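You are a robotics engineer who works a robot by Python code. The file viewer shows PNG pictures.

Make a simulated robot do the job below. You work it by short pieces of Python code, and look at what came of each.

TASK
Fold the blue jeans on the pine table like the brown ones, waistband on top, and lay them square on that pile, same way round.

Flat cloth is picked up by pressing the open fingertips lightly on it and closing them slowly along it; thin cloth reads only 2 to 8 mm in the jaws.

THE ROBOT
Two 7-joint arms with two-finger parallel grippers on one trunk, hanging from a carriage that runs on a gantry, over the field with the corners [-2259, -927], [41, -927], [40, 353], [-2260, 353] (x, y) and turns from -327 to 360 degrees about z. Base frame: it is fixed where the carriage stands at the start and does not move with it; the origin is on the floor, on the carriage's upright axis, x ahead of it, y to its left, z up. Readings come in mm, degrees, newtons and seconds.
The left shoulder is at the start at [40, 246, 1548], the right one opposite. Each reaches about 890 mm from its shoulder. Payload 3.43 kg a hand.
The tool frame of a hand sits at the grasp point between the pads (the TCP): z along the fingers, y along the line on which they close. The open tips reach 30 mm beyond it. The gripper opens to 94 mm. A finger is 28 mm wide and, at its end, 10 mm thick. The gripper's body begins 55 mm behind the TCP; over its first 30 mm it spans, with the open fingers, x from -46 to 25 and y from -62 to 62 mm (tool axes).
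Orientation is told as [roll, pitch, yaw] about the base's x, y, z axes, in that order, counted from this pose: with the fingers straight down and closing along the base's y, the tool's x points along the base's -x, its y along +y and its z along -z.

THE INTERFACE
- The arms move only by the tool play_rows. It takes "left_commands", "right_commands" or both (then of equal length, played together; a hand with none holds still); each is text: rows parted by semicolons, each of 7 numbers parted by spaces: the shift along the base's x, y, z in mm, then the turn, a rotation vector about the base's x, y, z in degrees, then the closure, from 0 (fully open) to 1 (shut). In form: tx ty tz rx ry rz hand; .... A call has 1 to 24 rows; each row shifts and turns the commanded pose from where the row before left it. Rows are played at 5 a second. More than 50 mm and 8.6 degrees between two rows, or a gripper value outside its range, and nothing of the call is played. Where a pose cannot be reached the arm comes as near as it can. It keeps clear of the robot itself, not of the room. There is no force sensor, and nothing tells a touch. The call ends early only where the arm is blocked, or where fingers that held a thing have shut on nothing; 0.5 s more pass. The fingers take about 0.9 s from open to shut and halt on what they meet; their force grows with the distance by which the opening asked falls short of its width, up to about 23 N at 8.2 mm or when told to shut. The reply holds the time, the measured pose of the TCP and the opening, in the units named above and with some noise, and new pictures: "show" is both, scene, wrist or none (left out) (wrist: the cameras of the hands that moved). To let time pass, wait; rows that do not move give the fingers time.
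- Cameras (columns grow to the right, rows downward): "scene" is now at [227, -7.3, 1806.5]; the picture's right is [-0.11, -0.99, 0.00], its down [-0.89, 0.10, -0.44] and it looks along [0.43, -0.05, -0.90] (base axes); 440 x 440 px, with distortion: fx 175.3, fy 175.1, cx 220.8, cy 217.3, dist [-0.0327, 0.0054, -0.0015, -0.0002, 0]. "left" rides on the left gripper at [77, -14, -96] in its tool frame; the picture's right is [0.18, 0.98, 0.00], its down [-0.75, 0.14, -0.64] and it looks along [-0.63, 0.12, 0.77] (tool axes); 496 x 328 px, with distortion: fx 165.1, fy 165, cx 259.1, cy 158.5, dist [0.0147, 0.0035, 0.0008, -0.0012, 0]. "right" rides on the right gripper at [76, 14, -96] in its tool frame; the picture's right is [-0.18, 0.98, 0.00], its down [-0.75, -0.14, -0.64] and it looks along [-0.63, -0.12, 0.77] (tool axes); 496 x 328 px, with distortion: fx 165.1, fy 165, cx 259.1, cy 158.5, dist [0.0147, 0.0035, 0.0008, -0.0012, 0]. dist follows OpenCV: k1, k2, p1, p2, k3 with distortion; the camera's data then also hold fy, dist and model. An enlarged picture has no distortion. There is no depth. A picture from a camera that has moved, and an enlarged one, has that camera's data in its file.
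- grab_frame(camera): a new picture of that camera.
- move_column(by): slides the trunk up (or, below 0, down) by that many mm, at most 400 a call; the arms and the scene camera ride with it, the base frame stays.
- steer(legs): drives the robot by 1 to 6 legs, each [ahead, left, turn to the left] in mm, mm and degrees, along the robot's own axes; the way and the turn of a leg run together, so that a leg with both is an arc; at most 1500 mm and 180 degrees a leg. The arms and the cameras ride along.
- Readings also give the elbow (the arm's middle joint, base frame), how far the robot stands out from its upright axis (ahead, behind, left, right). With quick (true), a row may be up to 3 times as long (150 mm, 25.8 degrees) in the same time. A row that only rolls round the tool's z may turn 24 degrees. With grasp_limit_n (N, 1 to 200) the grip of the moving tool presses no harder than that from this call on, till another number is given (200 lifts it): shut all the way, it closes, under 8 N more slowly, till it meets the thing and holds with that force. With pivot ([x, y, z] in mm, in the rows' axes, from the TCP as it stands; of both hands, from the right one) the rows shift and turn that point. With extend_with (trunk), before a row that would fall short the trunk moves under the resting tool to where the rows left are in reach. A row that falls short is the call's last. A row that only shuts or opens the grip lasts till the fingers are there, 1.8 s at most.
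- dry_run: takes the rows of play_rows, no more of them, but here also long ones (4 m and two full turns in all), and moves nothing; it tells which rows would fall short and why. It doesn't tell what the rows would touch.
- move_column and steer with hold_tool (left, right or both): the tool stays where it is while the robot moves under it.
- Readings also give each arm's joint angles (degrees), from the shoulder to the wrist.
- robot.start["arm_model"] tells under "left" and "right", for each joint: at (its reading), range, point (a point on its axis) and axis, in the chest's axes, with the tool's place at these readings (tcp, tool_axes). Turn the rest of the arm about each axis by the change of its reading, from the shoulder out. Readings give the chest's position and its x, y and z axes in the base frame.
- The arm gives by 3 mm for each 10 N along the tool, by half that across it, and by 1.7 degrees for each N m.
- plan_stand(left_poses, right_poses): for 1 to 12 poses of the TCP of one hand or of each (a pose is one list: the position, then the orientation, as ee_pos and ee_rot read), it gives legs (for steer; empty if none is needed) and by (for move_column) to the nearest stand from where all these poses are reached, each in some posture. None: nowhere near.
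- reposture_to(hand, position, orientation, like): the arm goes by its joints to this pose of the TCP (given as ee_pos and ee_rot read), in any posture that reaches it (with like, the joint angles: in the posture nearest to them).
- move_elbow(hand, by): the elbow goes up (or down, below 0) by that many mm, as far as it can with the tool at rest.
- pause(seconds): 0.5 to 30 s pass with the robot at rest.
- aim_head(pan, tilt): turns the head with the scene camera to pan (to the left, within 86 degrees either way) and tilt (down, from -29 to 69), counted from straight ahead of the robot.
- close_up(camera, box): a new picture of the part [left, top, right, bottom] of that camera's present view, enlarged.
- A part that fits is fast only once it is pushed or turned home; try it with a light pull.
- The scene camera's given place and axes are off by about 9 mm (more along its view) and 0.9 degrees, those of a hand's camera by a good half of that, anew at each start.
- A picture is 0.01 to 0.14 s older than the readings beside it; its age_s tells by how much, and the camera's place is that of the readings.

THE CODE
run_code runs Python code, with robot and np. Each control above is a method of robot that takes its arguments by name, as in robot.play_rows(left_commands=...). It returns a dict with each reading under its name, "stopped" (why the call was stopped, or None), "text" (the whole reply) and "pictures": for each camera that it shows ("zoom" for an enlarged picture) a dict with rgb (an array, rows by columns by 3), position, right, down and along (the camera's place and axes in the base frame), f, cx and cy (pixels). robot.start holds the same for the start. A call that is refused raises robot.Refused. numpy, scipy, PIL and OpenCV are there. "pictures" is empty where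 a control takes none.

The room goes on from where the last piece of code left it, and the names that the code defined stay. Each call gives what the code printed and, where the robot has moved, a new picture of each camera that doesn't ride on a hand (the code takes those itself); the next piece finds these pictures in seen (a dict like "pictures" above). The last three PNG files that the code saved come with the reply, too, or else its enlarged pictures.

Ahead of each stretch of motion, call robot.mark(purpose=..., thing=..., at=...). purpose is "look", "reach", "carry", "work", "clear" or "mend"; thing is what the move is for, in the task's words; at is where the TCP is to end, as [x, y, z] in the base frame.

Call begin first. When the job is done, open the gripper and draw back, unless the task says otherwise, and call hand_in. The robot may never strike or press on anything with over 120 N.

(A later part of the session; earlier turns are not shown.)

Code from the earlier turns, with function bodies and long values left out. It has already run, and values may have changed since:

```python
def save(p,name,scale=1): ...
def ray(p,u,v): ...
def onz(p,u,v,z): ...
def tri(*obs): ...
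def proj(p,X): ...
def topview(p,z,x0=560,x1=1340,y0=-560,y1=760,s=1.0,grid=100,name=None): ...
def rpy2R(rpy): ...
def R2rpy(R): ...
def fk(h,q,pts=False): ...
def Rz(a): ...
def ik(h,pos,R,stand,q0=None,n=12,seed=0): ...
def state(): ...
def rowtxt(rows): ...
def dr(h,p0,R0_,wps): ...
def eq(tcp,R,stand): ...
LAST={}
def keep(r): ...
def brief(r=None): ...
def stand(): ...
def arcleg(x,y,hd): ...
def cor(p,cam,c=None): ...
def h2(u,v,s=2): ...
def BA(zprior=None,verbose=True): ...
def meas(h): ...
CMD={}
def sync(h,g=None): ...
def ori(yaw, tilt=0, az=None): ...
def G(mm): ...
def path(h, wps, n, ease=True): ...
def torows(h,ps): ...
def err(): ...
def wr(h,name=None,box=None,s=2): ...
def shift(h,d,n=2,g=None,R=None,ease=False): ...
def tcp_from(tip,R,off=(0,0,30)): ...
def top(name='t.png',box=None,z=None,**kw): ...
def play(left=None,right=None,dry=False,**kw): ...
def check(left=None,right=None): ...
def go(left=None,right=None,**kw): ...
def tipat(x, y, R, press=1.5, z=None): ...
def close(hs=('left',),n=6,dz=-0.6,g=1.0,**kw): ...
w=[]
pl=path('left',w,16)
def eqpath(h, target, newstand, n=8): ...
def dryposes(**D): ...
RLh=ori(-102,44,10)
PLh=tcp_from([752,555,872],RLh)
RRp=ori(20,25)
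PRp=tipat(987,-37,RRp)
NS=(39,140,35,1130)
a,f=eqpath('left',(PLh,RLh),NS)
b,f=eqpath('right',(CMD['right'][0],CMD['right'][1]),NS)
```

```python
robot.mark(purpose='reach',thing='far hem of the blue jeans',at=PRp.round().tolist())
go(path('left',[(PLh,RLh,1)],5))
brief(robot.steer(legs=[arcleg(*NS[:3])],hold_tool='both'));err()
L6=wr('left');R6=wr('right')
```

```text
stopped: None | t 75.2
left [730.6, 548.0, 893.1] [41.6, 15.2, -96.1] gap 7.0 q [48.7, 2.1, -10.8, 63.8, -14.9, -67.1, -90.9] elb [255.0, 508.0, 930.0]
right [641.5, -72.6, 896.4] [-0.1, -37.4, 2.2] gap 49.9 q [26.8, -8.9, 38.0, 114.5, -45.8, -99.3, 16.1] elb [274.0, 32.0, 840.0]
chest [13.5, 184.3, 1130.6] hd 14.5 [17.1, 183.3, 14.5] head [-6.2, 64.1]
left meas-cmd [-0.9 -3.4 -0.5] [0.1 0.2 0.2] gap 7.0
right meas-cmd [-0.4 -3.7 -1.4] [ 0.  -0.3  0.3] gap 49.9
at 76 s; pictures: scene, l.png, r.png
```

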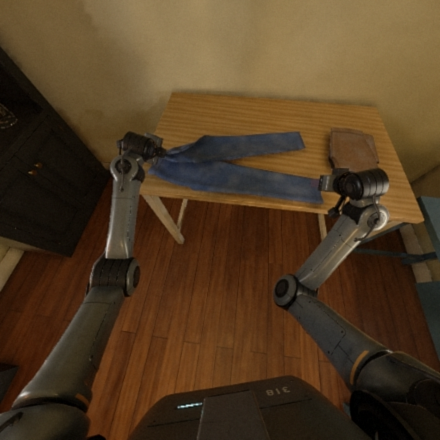

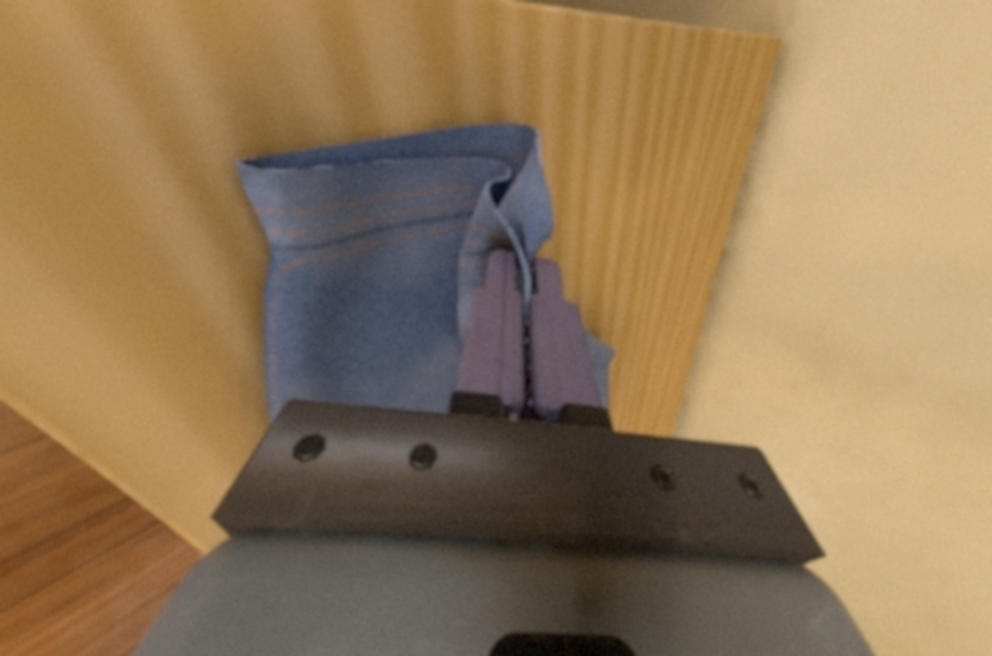

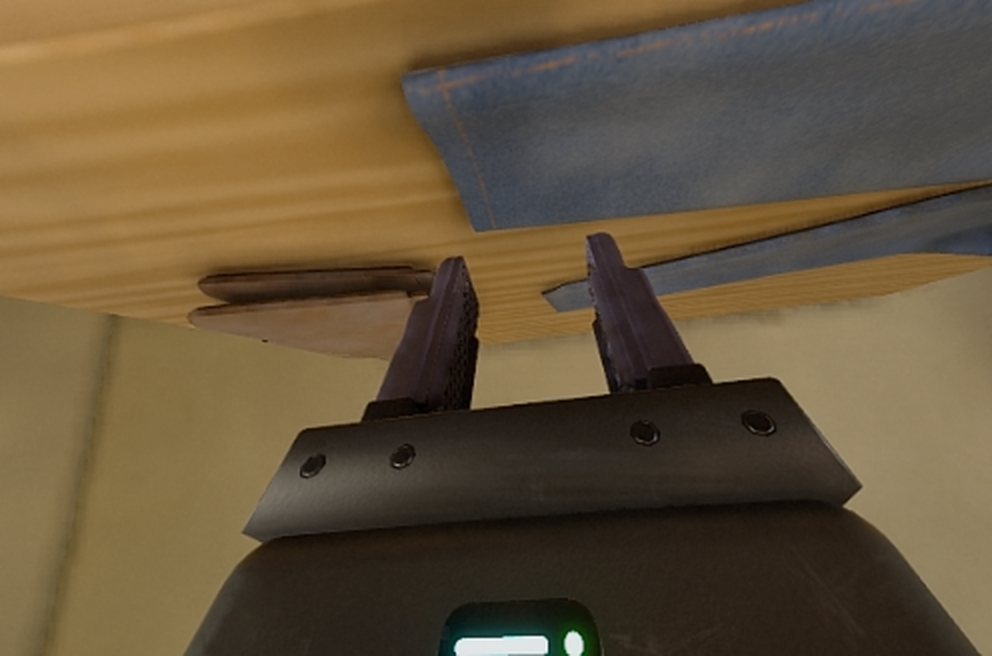

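```python
sync('left');sync('right')
pr=path('right',[([850,-52,890],ori(16,30),G(62))],9)
go(right=pr);brief()
r=robot.steer(legs=[arcleg(*NS[:3])],hold_tool='both');brief(r);err();print(r['text'][-300:])
sync('left');sync('right')
R6=wr('right');T=top()
```

```text
stopped: None | t 78.7
left [730.8, 547.8, 893.4] [41.7, 15.2, -96.1] gap 7.0 q [48.7, 2.1, -10.8, 63.8, -14.9, -67.1, -90.9] elb [255.0, 508.0, 930.0]
right [850.8, -51.8, 890.3] [0.0, -29.8, 16.0] gap 63.2 q [56.6, 15.6, 16.6, 49.6, -33.5, -78.1, 9.7] elb [416.0, -69.0, 977.0]
chest [13.6, 184.3, 1130.6] hd 14.5 [17.2, 183.3, 14.5] head [-6.2, 64.1]
stopped: None | t 82.5
left [731.6, 547.0, 893.1] [41.6, 15.1, -96.3] gap 7.0 q [70.2, -16.7, -17.4, 21.7, -14.8, -46.9, -95.9] elb [248.0, 458.0, 1050.0]
right [848.6, -53.5, 889.5] [-0.1, -30.0, 15.9] gap 63.2 q [39.9, 15.9, 49.6, 82.7, -44.0, -96.4, 8.8] elb [458.0, -7.0, 899.0]
chest [37.8, 142.0, 1130.6] hd 34.7 [35.0, 143.2, 34.7] head [-6.2, 64.1]
left meas-cmd [ 1. -1.  0.] [-0.1  0.  -0.2] gap 7.0
right meas-cmd [-1.4 -1.5 -0.5] [-0.1 -0.  -0.1] gap 63.2
 [458.0, -7.0, 899.0]
trunk travel left (down, up): [-364.0, 417.0]
robot x, y, heading: [35.0, 143.2, 34.7]
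stands out: [830.0, 90.0, 320.0, 670.0]
chest position: [37.8, 142.0, 1130.6]
chest axes: [[0.8218, 0.5698, 0.0], [-0.5698, 0.8218, -0.0001], [-0.0001, 0.0, 1.0]]
head pan, tilt: [-6.2, 64.1]
at 83 s; pictures: scene, r.png, t.png
```

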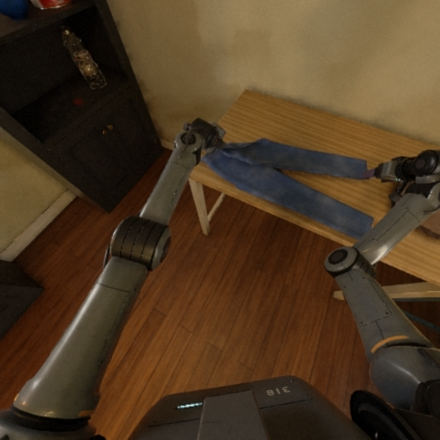

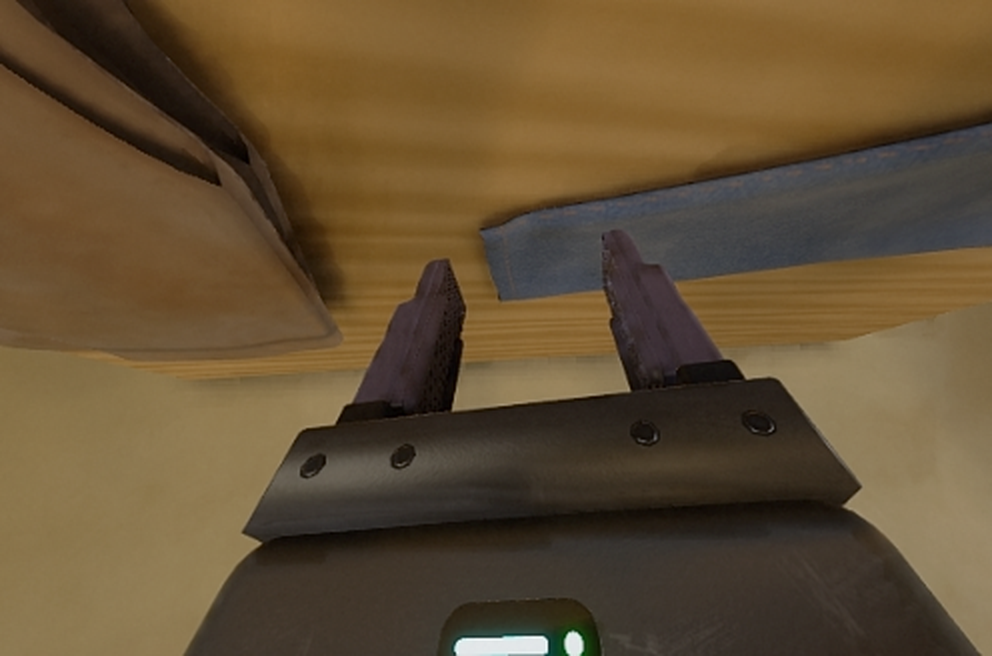

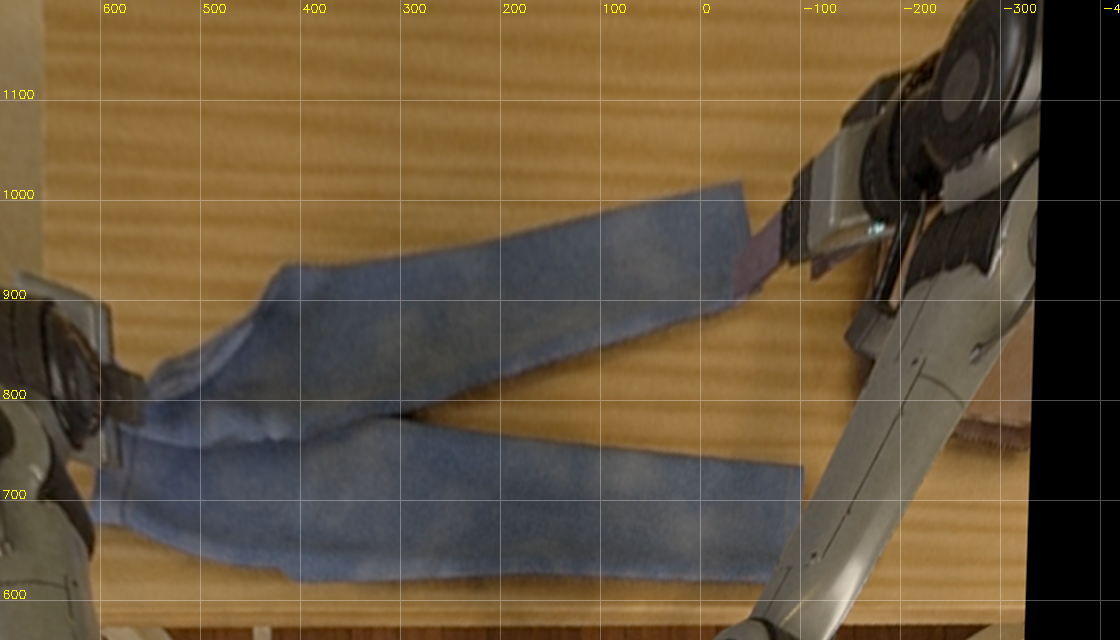

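```python
co=onz(R6,*h2(499,301),811);ci=onz(R6,*h2(481,231),811);print(co.round(),ci.round())
RRp=ori(24,27)
ax=RRp[:,1]  # closing direction
fw=np.array([np.cos(np.radians(24)),np.sin(np.radians(24)),0])
T_=co+ax*27-fw*13
PRp=tipat(T_[0],T_[1],RRp,press=1.2);print(T_,PRp)
pr=path('right',[(PRp+[-25,0,38],RRp,G(62)),(PRp+[0,0,20],RRp,G(62))],8)
dryposes(right=pr+[(PRp,RRp,G(62))])
go(right=pr);err();brief()
R7=wr('right',box=[170,70,350,190])
```

```text
[1022.  -47.  811.] [913. -65. 811.]
[999.60900266 -27.38313646 811.        ] [987.1667739  -32.92277362 834.43207222]
right hand would fall short: row 8, 9 (row 8: the arm is stretched; short by 4.0 mm and 0.0 degrees; the last pose is in reach with the trunk moved by -50.0 mm; with extend_with the robot looks for a place from which the rows are in reach)
right hand would fall short: row 8 (row 8: the arm is stretched; short by 4.0 mm and 0.0 degrees; the last pose is in reach with the trunk moved by -50.0 mm; with extend_with the robot looks for a place from which the rows are in reach)
Traceback (most recent call last):
  File "code37", line 9, in <module>
    go(right=pr);err();brief()
    ~~^^^^^^^^^^
  File "code24", line 12, in go
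    if not check(left,right): raise RuntimeError('not played')
                              ^^^^^^^^^^^^^^^^^^^^^^^^^^^^^^^^
RuntimeError: not played
at 84 s; pictures: scene
```

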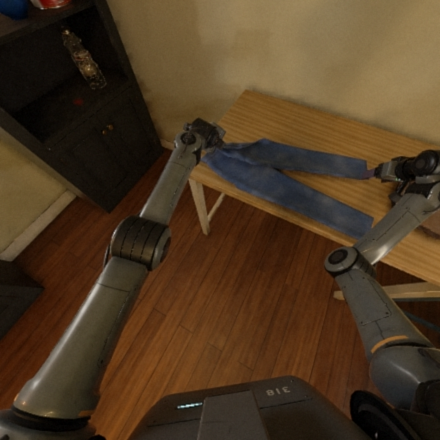

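```python
RRp=ori(24,30);co=np.array([1018,-45,811.])
T_=co+ax*27-fw*11
PRp=tipat(T_[0],T_[1],RRp,press=1.2);print(T_,PRp)
pr=path('right',[(PRp+[-25,0,38],RRp,G(62)),(PRp+[0,0,20],RRp,G(62))],8)
dryposes(right=pr+[(PRp,RRp,G(62))])
go(right=pr);err();brief()
R7=wr('right',box=[170,70,350,190])
```

```text
[996.9691106  -24.80837572 811.        ] [983.26592874 -30.90942536 834.28076211]
every row is in reach
left meas-cmd [-0.4  0.2 -0.2] [0. 0. 0.] gap 7.0
right meas-cmd [-1.2 -0.2 -0.7] [ 0.2 -0.1 -0.1] gap 63.2
stopped: None | t 85.9
left [731.2, 547.2, 892.9] [41.6, 15.1, -96.3] gap 7.0 q [70.2, -16.7, -17.4, 21.7, -14.8, -46.9, -95.9] elb [248.0, 458.0, 1050.0]
right [982.1, -31.1, 853.6] [0.2, -30.2, 23.8] gap 63.2 q [64.3, 35.9, 21.6, 21.6, -22.0, -63.1, -9.2] elb [538.0, -64.0, 1041.0]
chest [37.5, 142.1, 1130.6] hd 34.7 [34.9, 143.2, 34.7] head [-6.2, 64.1]
at 86 s; pictures: scene, r.png
```

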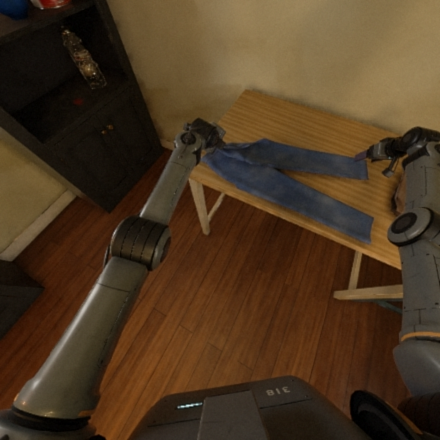

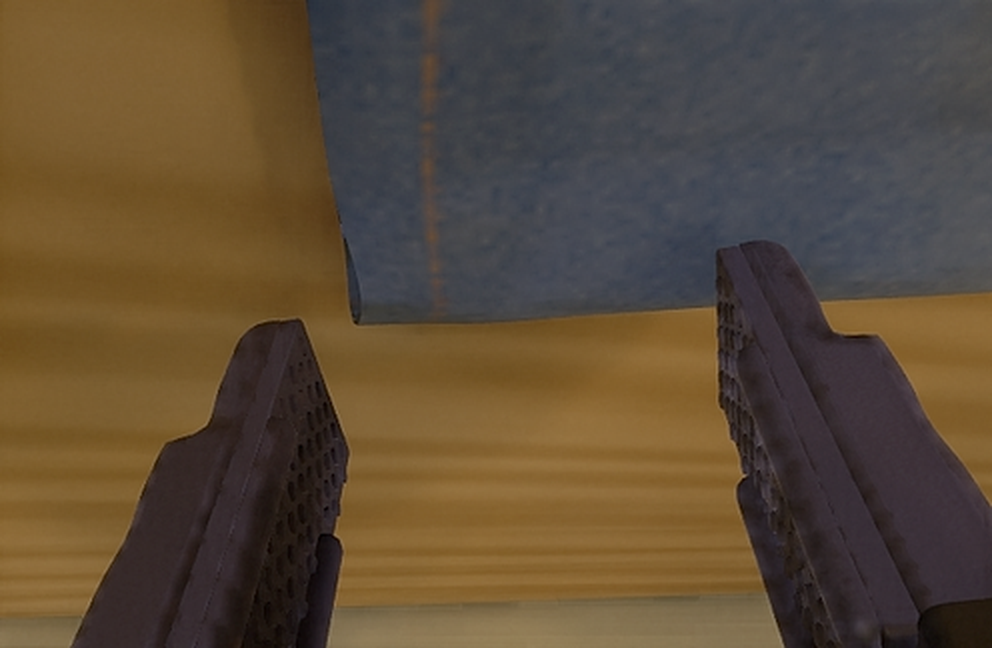

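```python
for z in (808,813): print(onz(R7,*h2(357,323),z).round(),onz(R7,*h2(306,2),z).round(),onz(R7,*h2(990,293),z).round())
for s in(-1,1): print((PRp+RRp@np.array([13,31.5*s,30])).round())
go(right=path('right',[(PRp+[0,0,8],RRp,G(62),.6),(PRp,RRp,G(62),1)],4,ease=False));err()
R7a=wr('right',name='r0.png',box=[170,70,350,190])
pr=shift('right',ax*21+[0,0,-.4],n=10,g=1.0);pr+=[pr[-1]]
play(right=pr);err()
R7=wr('right',box=[170,70,350,190])
```

```text
[1029.  -43.  808.] [957. -58. 808.] [1004.   86.  808.]
[1021.  -45.  813.] [952. -58. 813.] [997.  77. 813.]
[999. -58. 802.]
[974.  -1. 802.]
left meas-cmd [0.2 0.2 0.2] [-0.  -0.1 -0. ] gap 7.0
right meas-cmd [ 0.  -0.1  1.1] [ 0.2 -0.1 -0.1] gap 63.2
left meas-cmd [0.2 0.1 0.2] [-0.  -0.1 -0. ] gap 7.0
right meas-cmd [-0.3  0.3  1.6] [-0.1 -0.3 -0.1] gap 5.1
at 91 s; pictures: scene, r0.png, r.png
```

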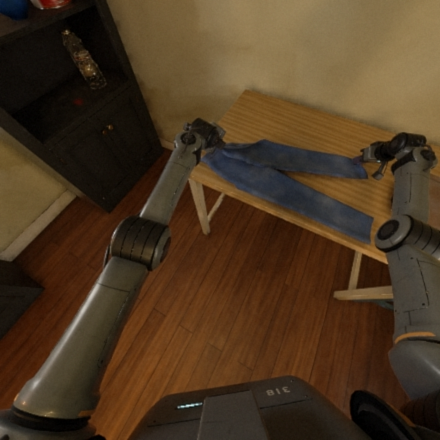

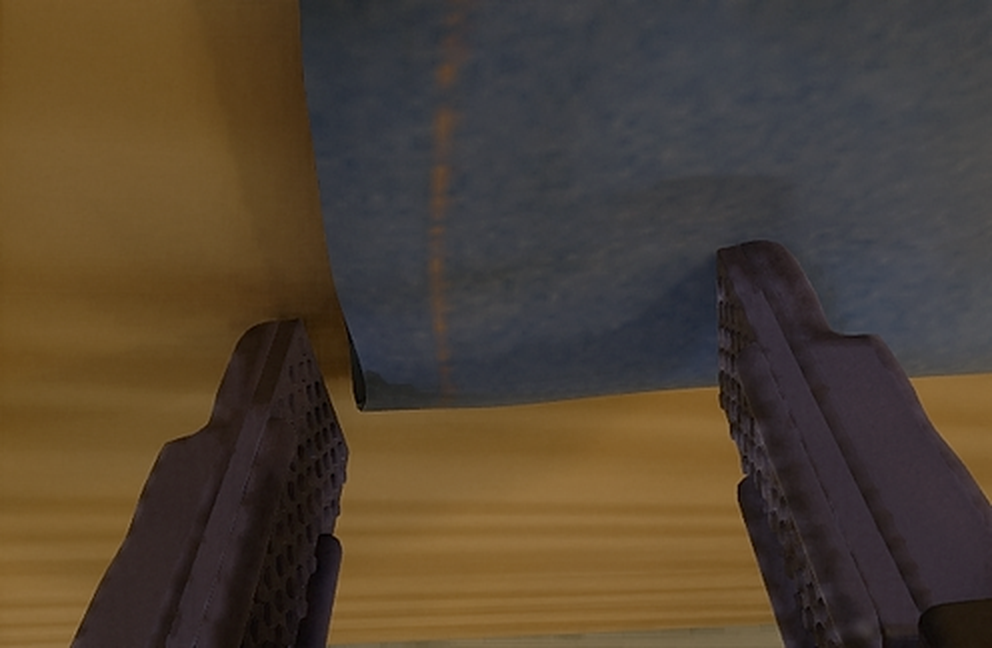

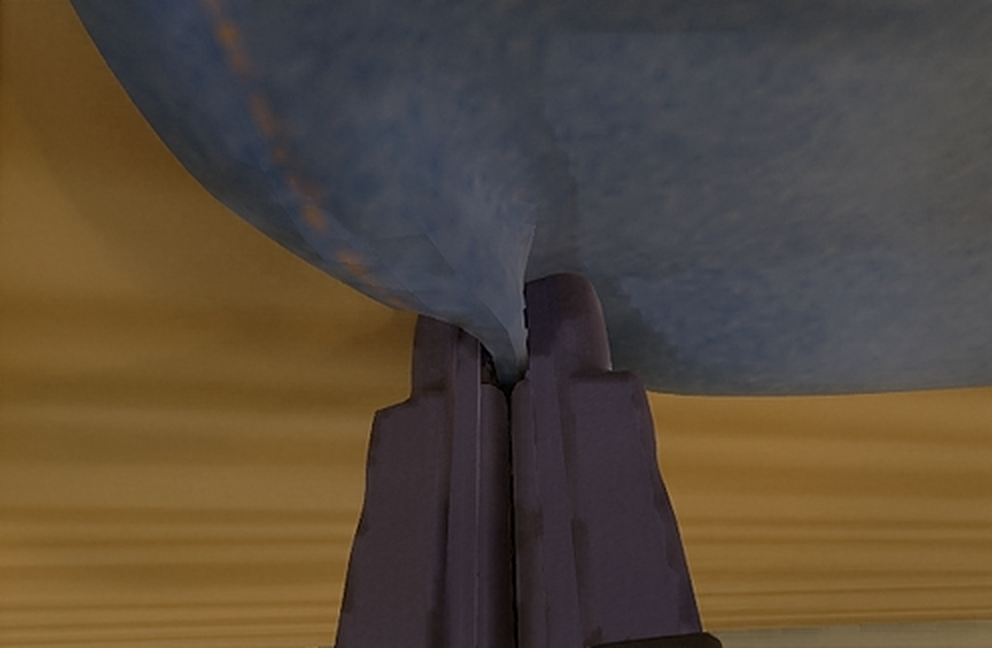

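```python
robot.mark(purpose='work',thing='far leg of the blue jeans',at=[850,-42,966])
w=[]
for tip,yaw,tl,az in(([978,-8,838],30,30,20),([930,-24,902],50,30,10),([865,-42,940],75,32,0)):
    R=ori(yaw,tl,az);w.append((tcp_from(tip,R),R,1))
go(right=path('right',w,13));brief();err()
T=top();R7=wr('right')
```

```text
stopped: None | t 94.5
left [731.2, 546.8, 893.0] [41.6, 15.0, -96.4] gap 7.0 q [70.2, -16.7, -17.3, 21.7, -14.9, -46.9, -95.9] elb [248.0, 458.0, 1050.0]
right [848.3, -41.4, 965.4] [-30.9, -7.8, 77.0] gap 5.1 q [48.7, 18.1, 45.6, 82.2, -67.2, -106.4, -28.4] elb [489.0, 2.0, 939.0]
chest [37.6, 142.0, 1130.7] hd 34.7 [35.0, 143.2, 34.7] head [-6.2, 64.1]
left meas-cmd [-0.4 -0.2 -0.1] [-0.1  0.  -0.1] gap 7.0
right meas-cmd [-0.8  0.6 -0. ] [-0.   0.2 -0.2] gap 5.1
at 95 s; pictures: scene, t.png, r.png
```

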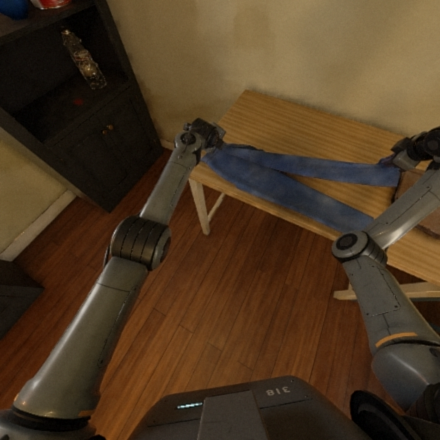

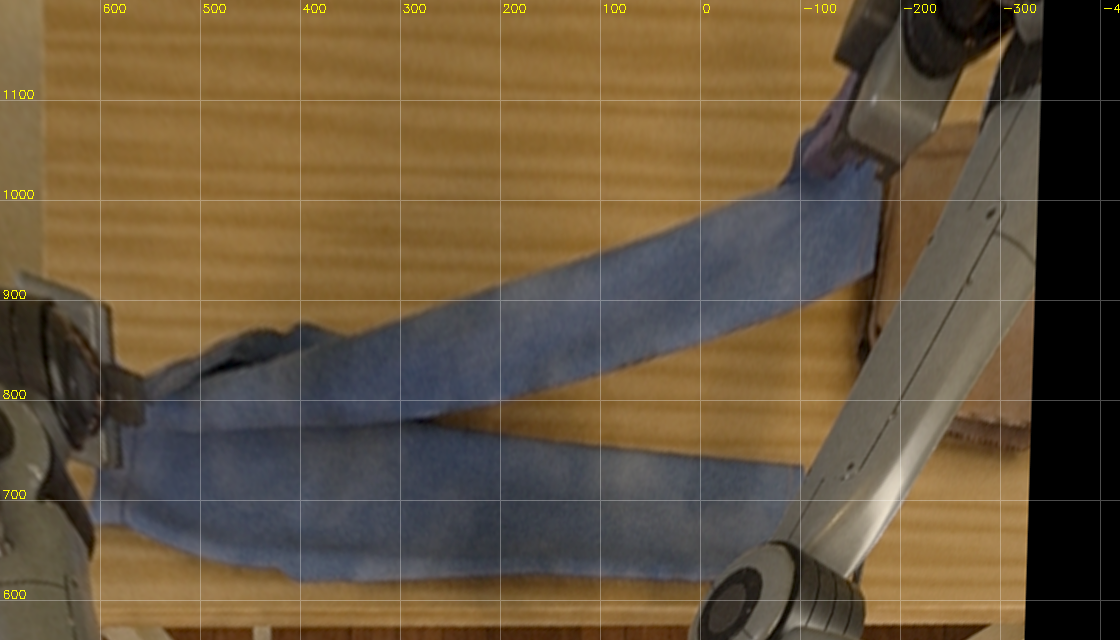

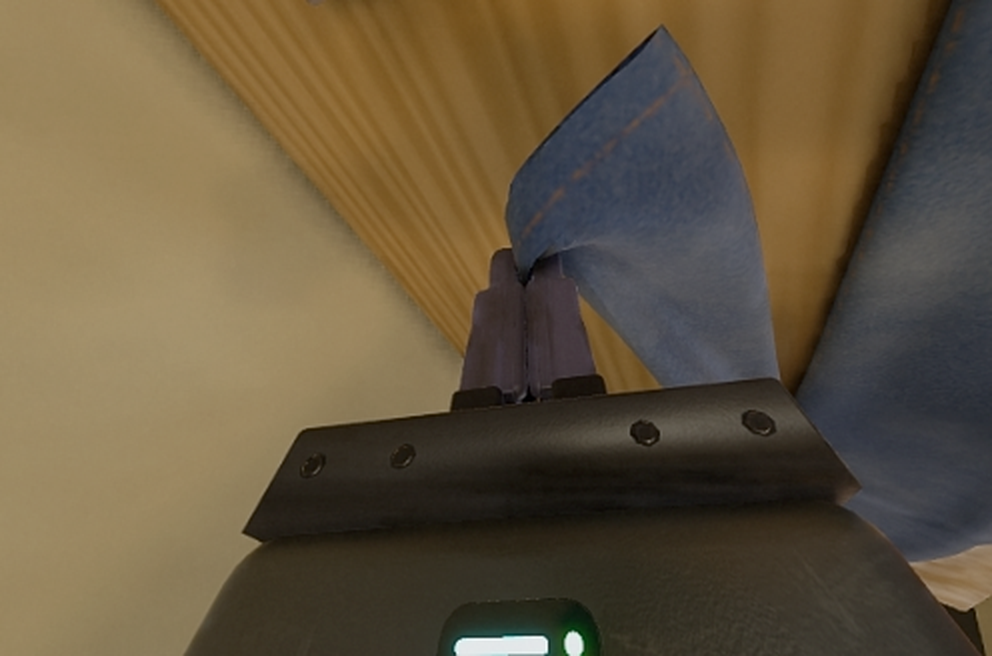

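```python
r=robot.steer(legs=[arcleg(38,235,2)],hold_tool='both');brief(r);err()
sync('left');sync('right')
T=top();L6=wr('left')
```

```text
stopped: None | t 100.7
left [726.2, 555.5, 892.6] [41.8, 15.3, -95.7] gap 7.0 q [34.2, 10.8, -3.1, 88.3, -21.9, -77.6, -80.2] elb [276.0, 556.0, 873.0]
right [850.4, -30.8, 965.4] [-30.8, -8.2, 77.5] gap 5.1 q [70.4, 11.6, -4.7, 39.5, -43.0, -73.7, -34.7] elb [415.0, -59.0, 1048.0]
chest [36.9, 236.2, 1130.6] hd 2.7 [36.8, 239.1, 2.7] head [-6.2, 64.1]
left meas-cmd [-5.4  8.5 -0.5] [ 0.2 -0.2  0.5] gap 7.0
right meas-cmd [ 1.3 11.2 -0. ] [0.4 0.2 0.3] gap 5.1
at 102 s; pictures: scene, t.png, l.png
```

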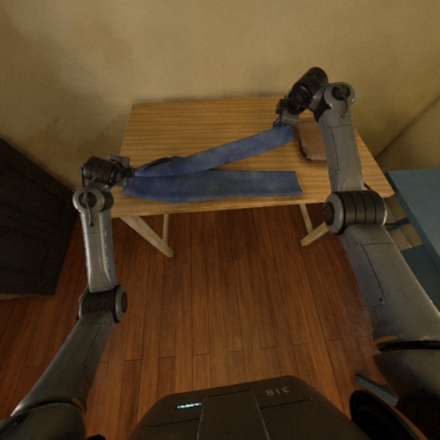

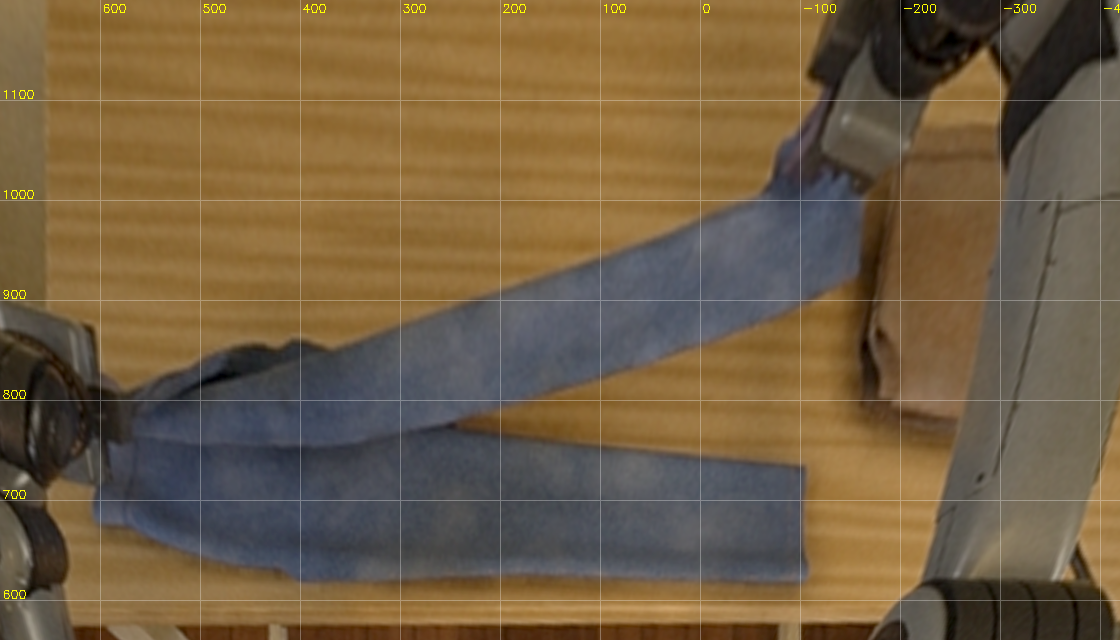

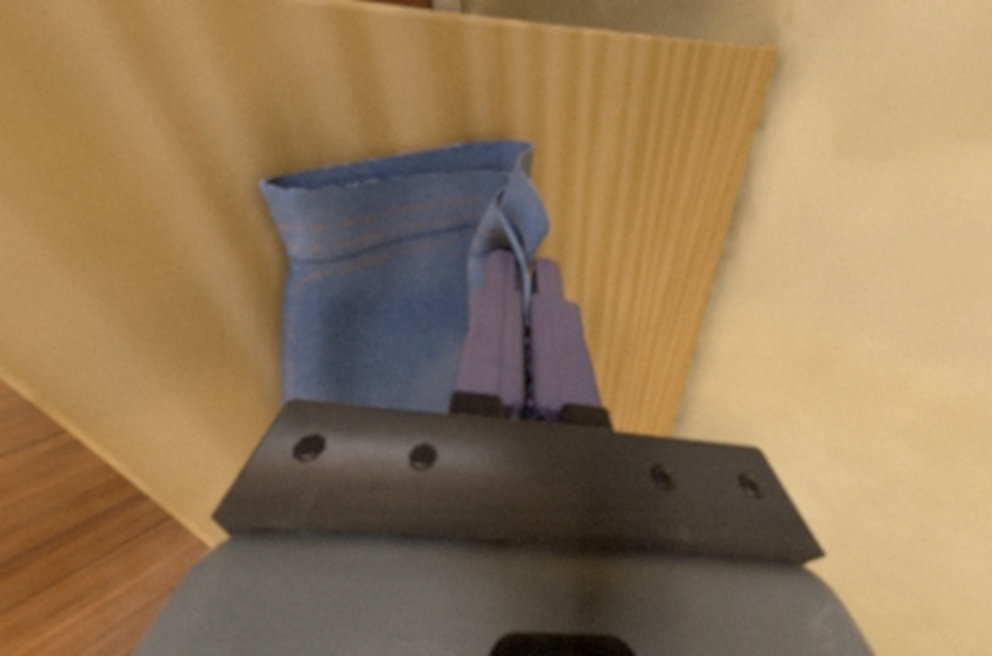

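```python
robot.mark(purpose='work',thing='far leg of the blue jeans',at=[645,-50,852])
w=[]
for tip,yaw,tl,t in(([795,-42,937],95,30,.28),([732,-47,900],113,26,.55),([682,-49,858],128,20,.79),([650,-50,826],140,14,1)):
    R=ori(yaw,tl,0);w.append((tcp_from(tip,R),R,1,t))
pr=path('right',w,17)
w=[]
for tip,yaw,tl,t in(([752,561,874],-105,36,.35),([742,563,856],-120,26,.7),([730,564,830],-133,16,1)):
    R=ori(yaw,tl,0);w.append((tcp_from(tip,R),R,1,t))
pl=path('left',w,17)
go(pl,pr);brief();err()
T=top();L6=wr('left');R7=wr('right')
```

```text
stopped: None | t 105.3
left [722.1, 560.5, 859.1] [12.2, 10.4, -132.1] gap 7.4 q [50.2, 1.8, 15.5, 62.3, -43.0, -98.7, -106.8] elb [344.0, 516.0, 937.0]
right [643.8, -46.6, 856.1] [-10.1, 10.5, 138.9] gap 5.1 q [36.3, -9.0, 27.6, 92.3, -45.0, -115.0, -118.3] elb [308.0, 41.0, 875.0]
chest [37.3, 236.3, 1130.0] hd 2.7 [36.8, 239.1, 2.7] head [-6.2, 64.1]
left meas-cmd [ 0.4 -3.5  0.3] [-0.6  0.  -0.3] gap 7.4
right meas-cmd [1.1 3.4 1. ] [ 0.9 -0.5 -0.1] gap 5.1
at 106 s; pictures: scene, t.png, l.png, r.png
```

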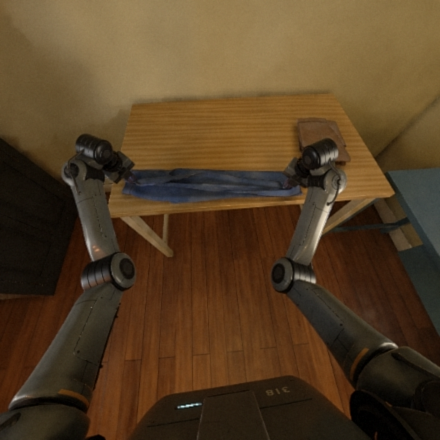

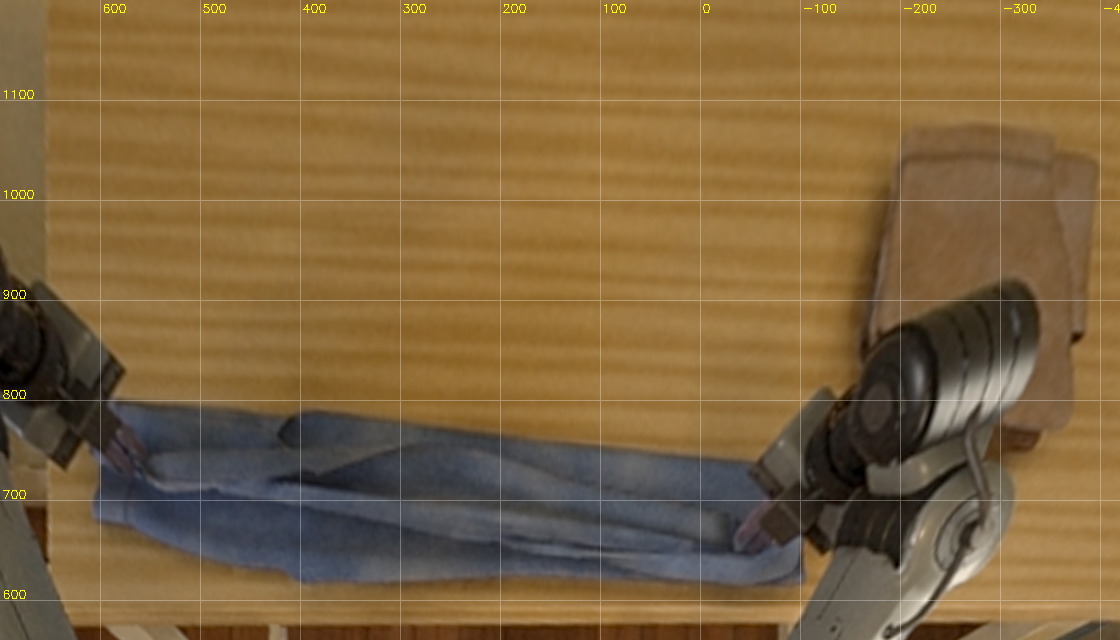

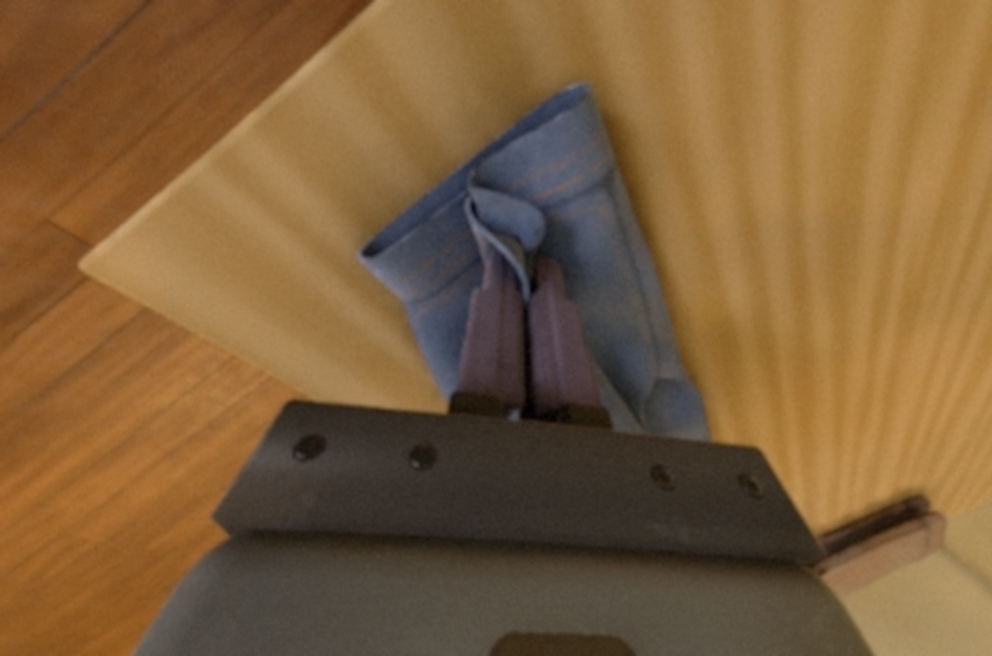

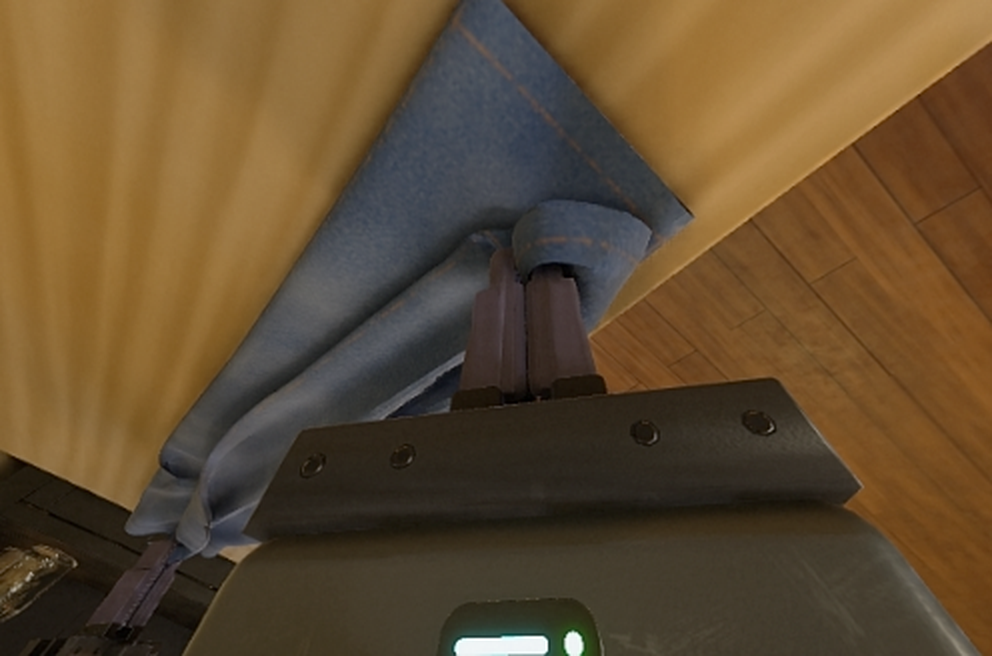

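```python
robot.mark(purpose='clear',thing='far hem of the blue jeans',at=[615,-75,905])
p,R,_=CMD['right'];R2_=ori(132,24,0)
pr=path('right',[(p+[-4,5,-4],R,1,.15),(p+[-8,4,-4],R,G(26),.42),(p+[-22,-12,4],ori(138,18,0),G(40),.66),(p+[-32,-28,50],R2_,G(46),1)],11,ease=False)
go(right=pr);brief();err()
T=top(x0=560,x1=900,y0=-200,y1=680,s=1.5);R7=wr('right')
```

```text
stopped: None | t 108.5
left [722.2, 563.5, 859.6] [11.8, 10.9, -131.8] gap 7.0 q [50.1, 2.3, 14.8, 62.5, -42.9, -98.5, -106.5] elb [343.0, 519.0, 937.0]
right [611.5, -78.2, 906.2] [-18.3, 15.8, 129.4] gap 44.5 q [32.4, -10.3, 28.9, 108.5, -35.6, -114.6, -124.5] elb [289.0, 47.0, 861.0]
chest [37.3, 235.9, 1130.4] hd 2.7 [36.8, 239.1, 2.7] head [-6.2, 64.1]
left meas-cmd [ 0.5 -0.5  0.8] [ 0.1 -0.   0.1] gap 7.0
right meas-cmd [ 0.8 -0.2  1.1] [-0.  0. -0.] gap 44.5
at 109 s; pictures: scene, t.png, r.png
```

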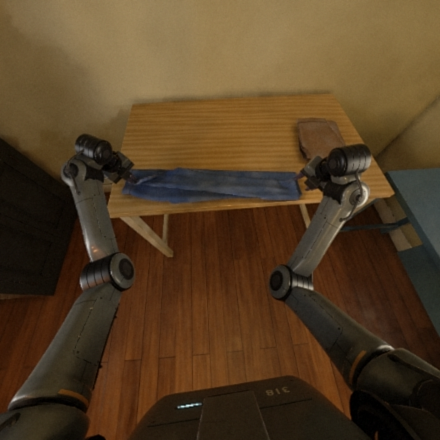

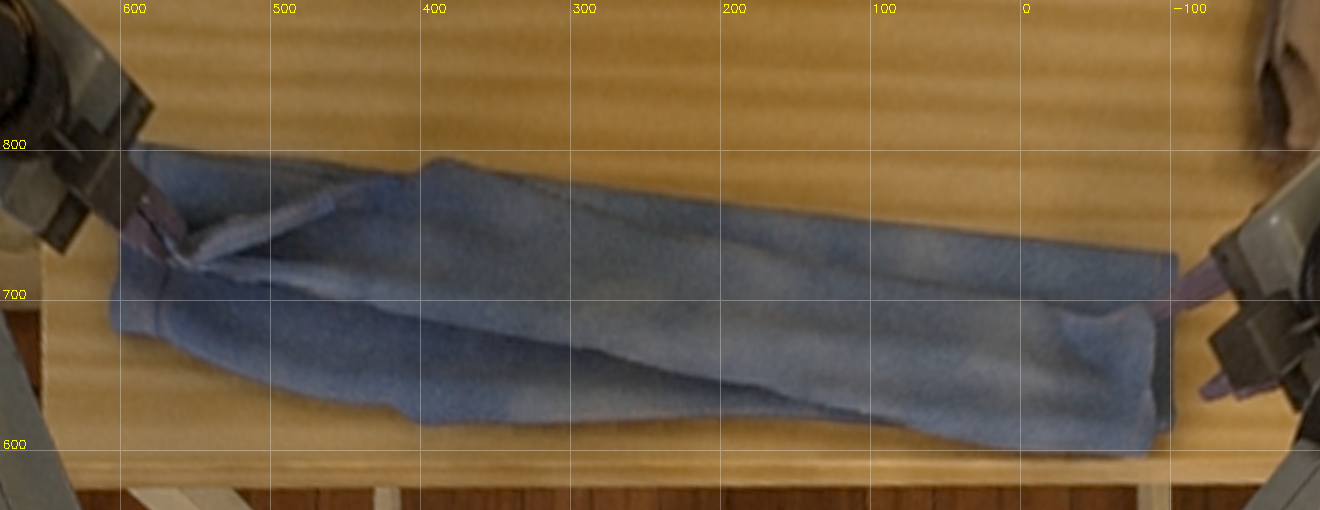

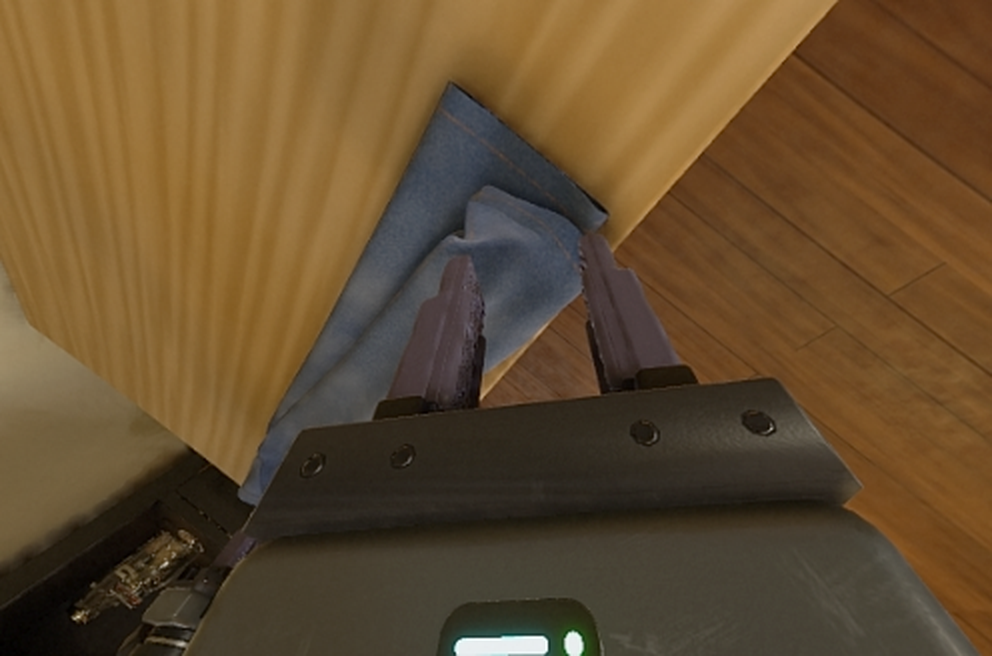

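```python
a=robot.close_up(camera='scene',box=[120,140,220,240])['pictures']['zoom']
b=robot.close_up(camera='scene',box=[215,140,315,240])['pictures']['zoom']
im=np.hstack([a['rgb'][90:310],b['rgb'][90:310]]);im=np.clip(255*(im/255.)**.6,0,255)
save({'rgb':im},'s.png',2)
R7z=wr('right',box=[110,30,330,260]);L6=wr('left',box=[150,30,400,240])
```

```text
at 109 s; pictures: s.png, r.png, l.png
```

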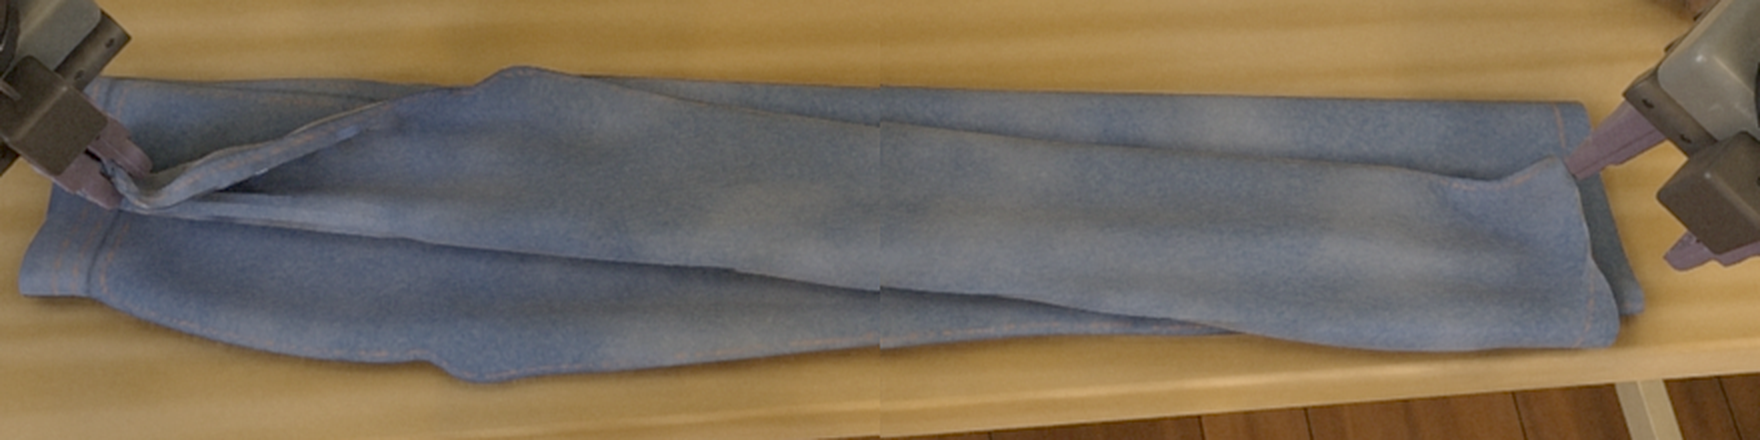

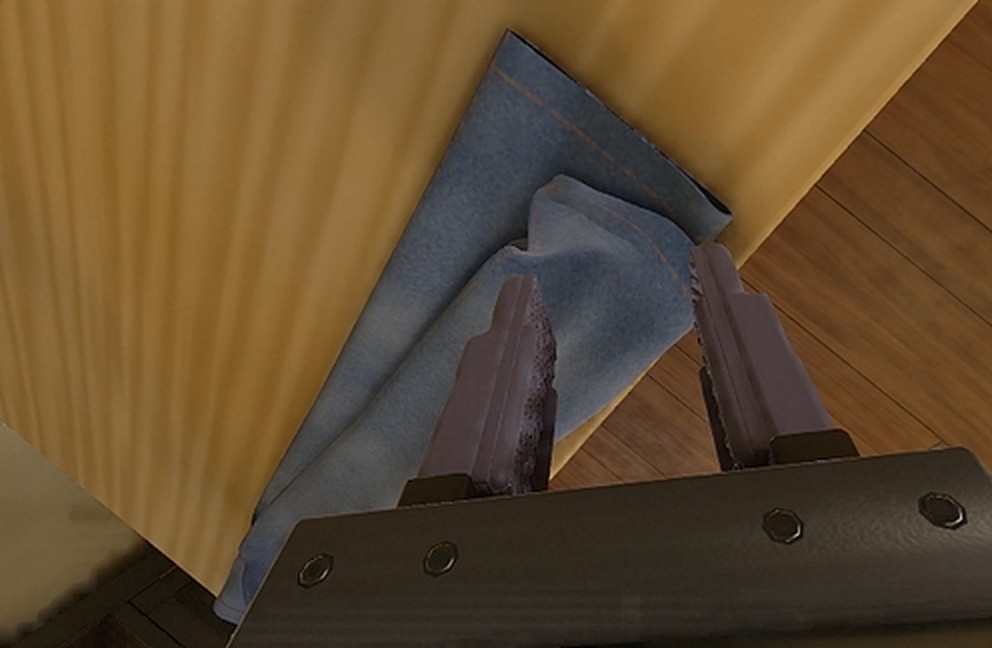

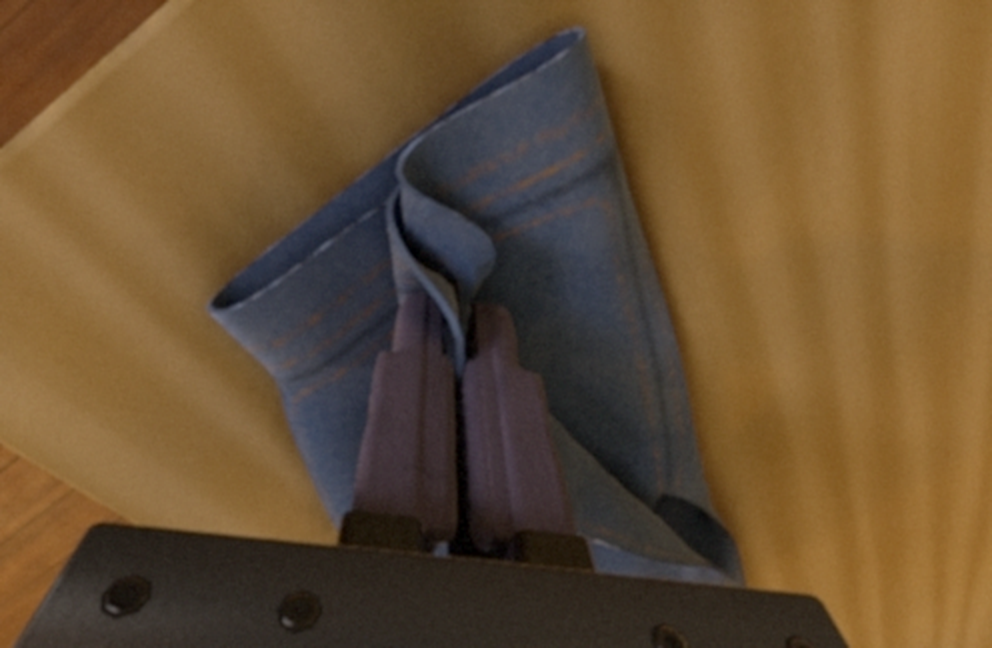

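```python
robot.mark(purpose='clear',thing='far waist corner of the blue jeans',at=[690,585,895])
p,R,_=CMD['left'];R3_=ori(-128,24,0)
pl=path('left',[(p+[-6,4,-8],R,1,.15),(p+[-12,9,-10],R,G(24),.42),(p+[-40,34,-6],R,G(34),.72),(p+[-42,30,42],R3_,G(46),1)],11,ease=False)
go(pl);err()
robot.mark(purpose='mend',thing='far leg of the blue jeans',at=[765,385,850])
brief(robot.move_column(by=90,hold_tool='both'))
r=robot.steer(legs=[arcleg(38,215,-8)],hold_tool='both');brief(r);sync('left');sync('right')
T=top(x0=560,x1=900,y0=-200,y1=680,s=1.5);L6=wr('left')
```

```text
left meas-cmd [0.1 0.4 0.3] [ 0.  -0.1 -0.1] gap 45.6
right meas-cmd [0.4 0.1 0.3] [-0.1  0.1  0. ] gap 44.5
stopped: None | t 113.2
left [679.9, 594.4, 900.5] [19.4, 14.6, -125.6] gap 45.6 q [36.0, 2.5, 19.7, 78.2, -46.4, -90.9, -103.9] elb [287.0, 520.0, 962.0]
right [611.4, -78.0, 905.3] [-18.2, 15.8, 129.4] gap 44.5 q [22.6, -7.3, 27.1, 104.1, -37.6, -101.5, -120.0] elb [243.0, 28.1, 918.0]
chest [37.1, 236.2, 1218.6] hd 2.7 [36.8, 239.1, 2.7] head [-6.2, 64.1]
stopped: None | t 115.6
left [679.7, 593.9, 900.8] [19.4, 14.3, -125.8] gap 45.6 q [32.7, 3.2, 40.5, 87.5, -51.8, -97.2, -109.9] elb [318.0, 463.0, 948.0]
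right [611.0, -78.1, 904.7] [-18.5, 15.9, 129.5] gap 44.5 q [26.0, -7.6, 10.3, 94.7, -37.7, -97.4, -111.9] elb [222.0, -20.0, 930.0]
chest [38.0, 214.8, 1218.7] hd -8.0 [40.5, 214.2, -8.0] head [-6.2, 64.1]
at 116 s; pictures: scene, t.png, l.png
```

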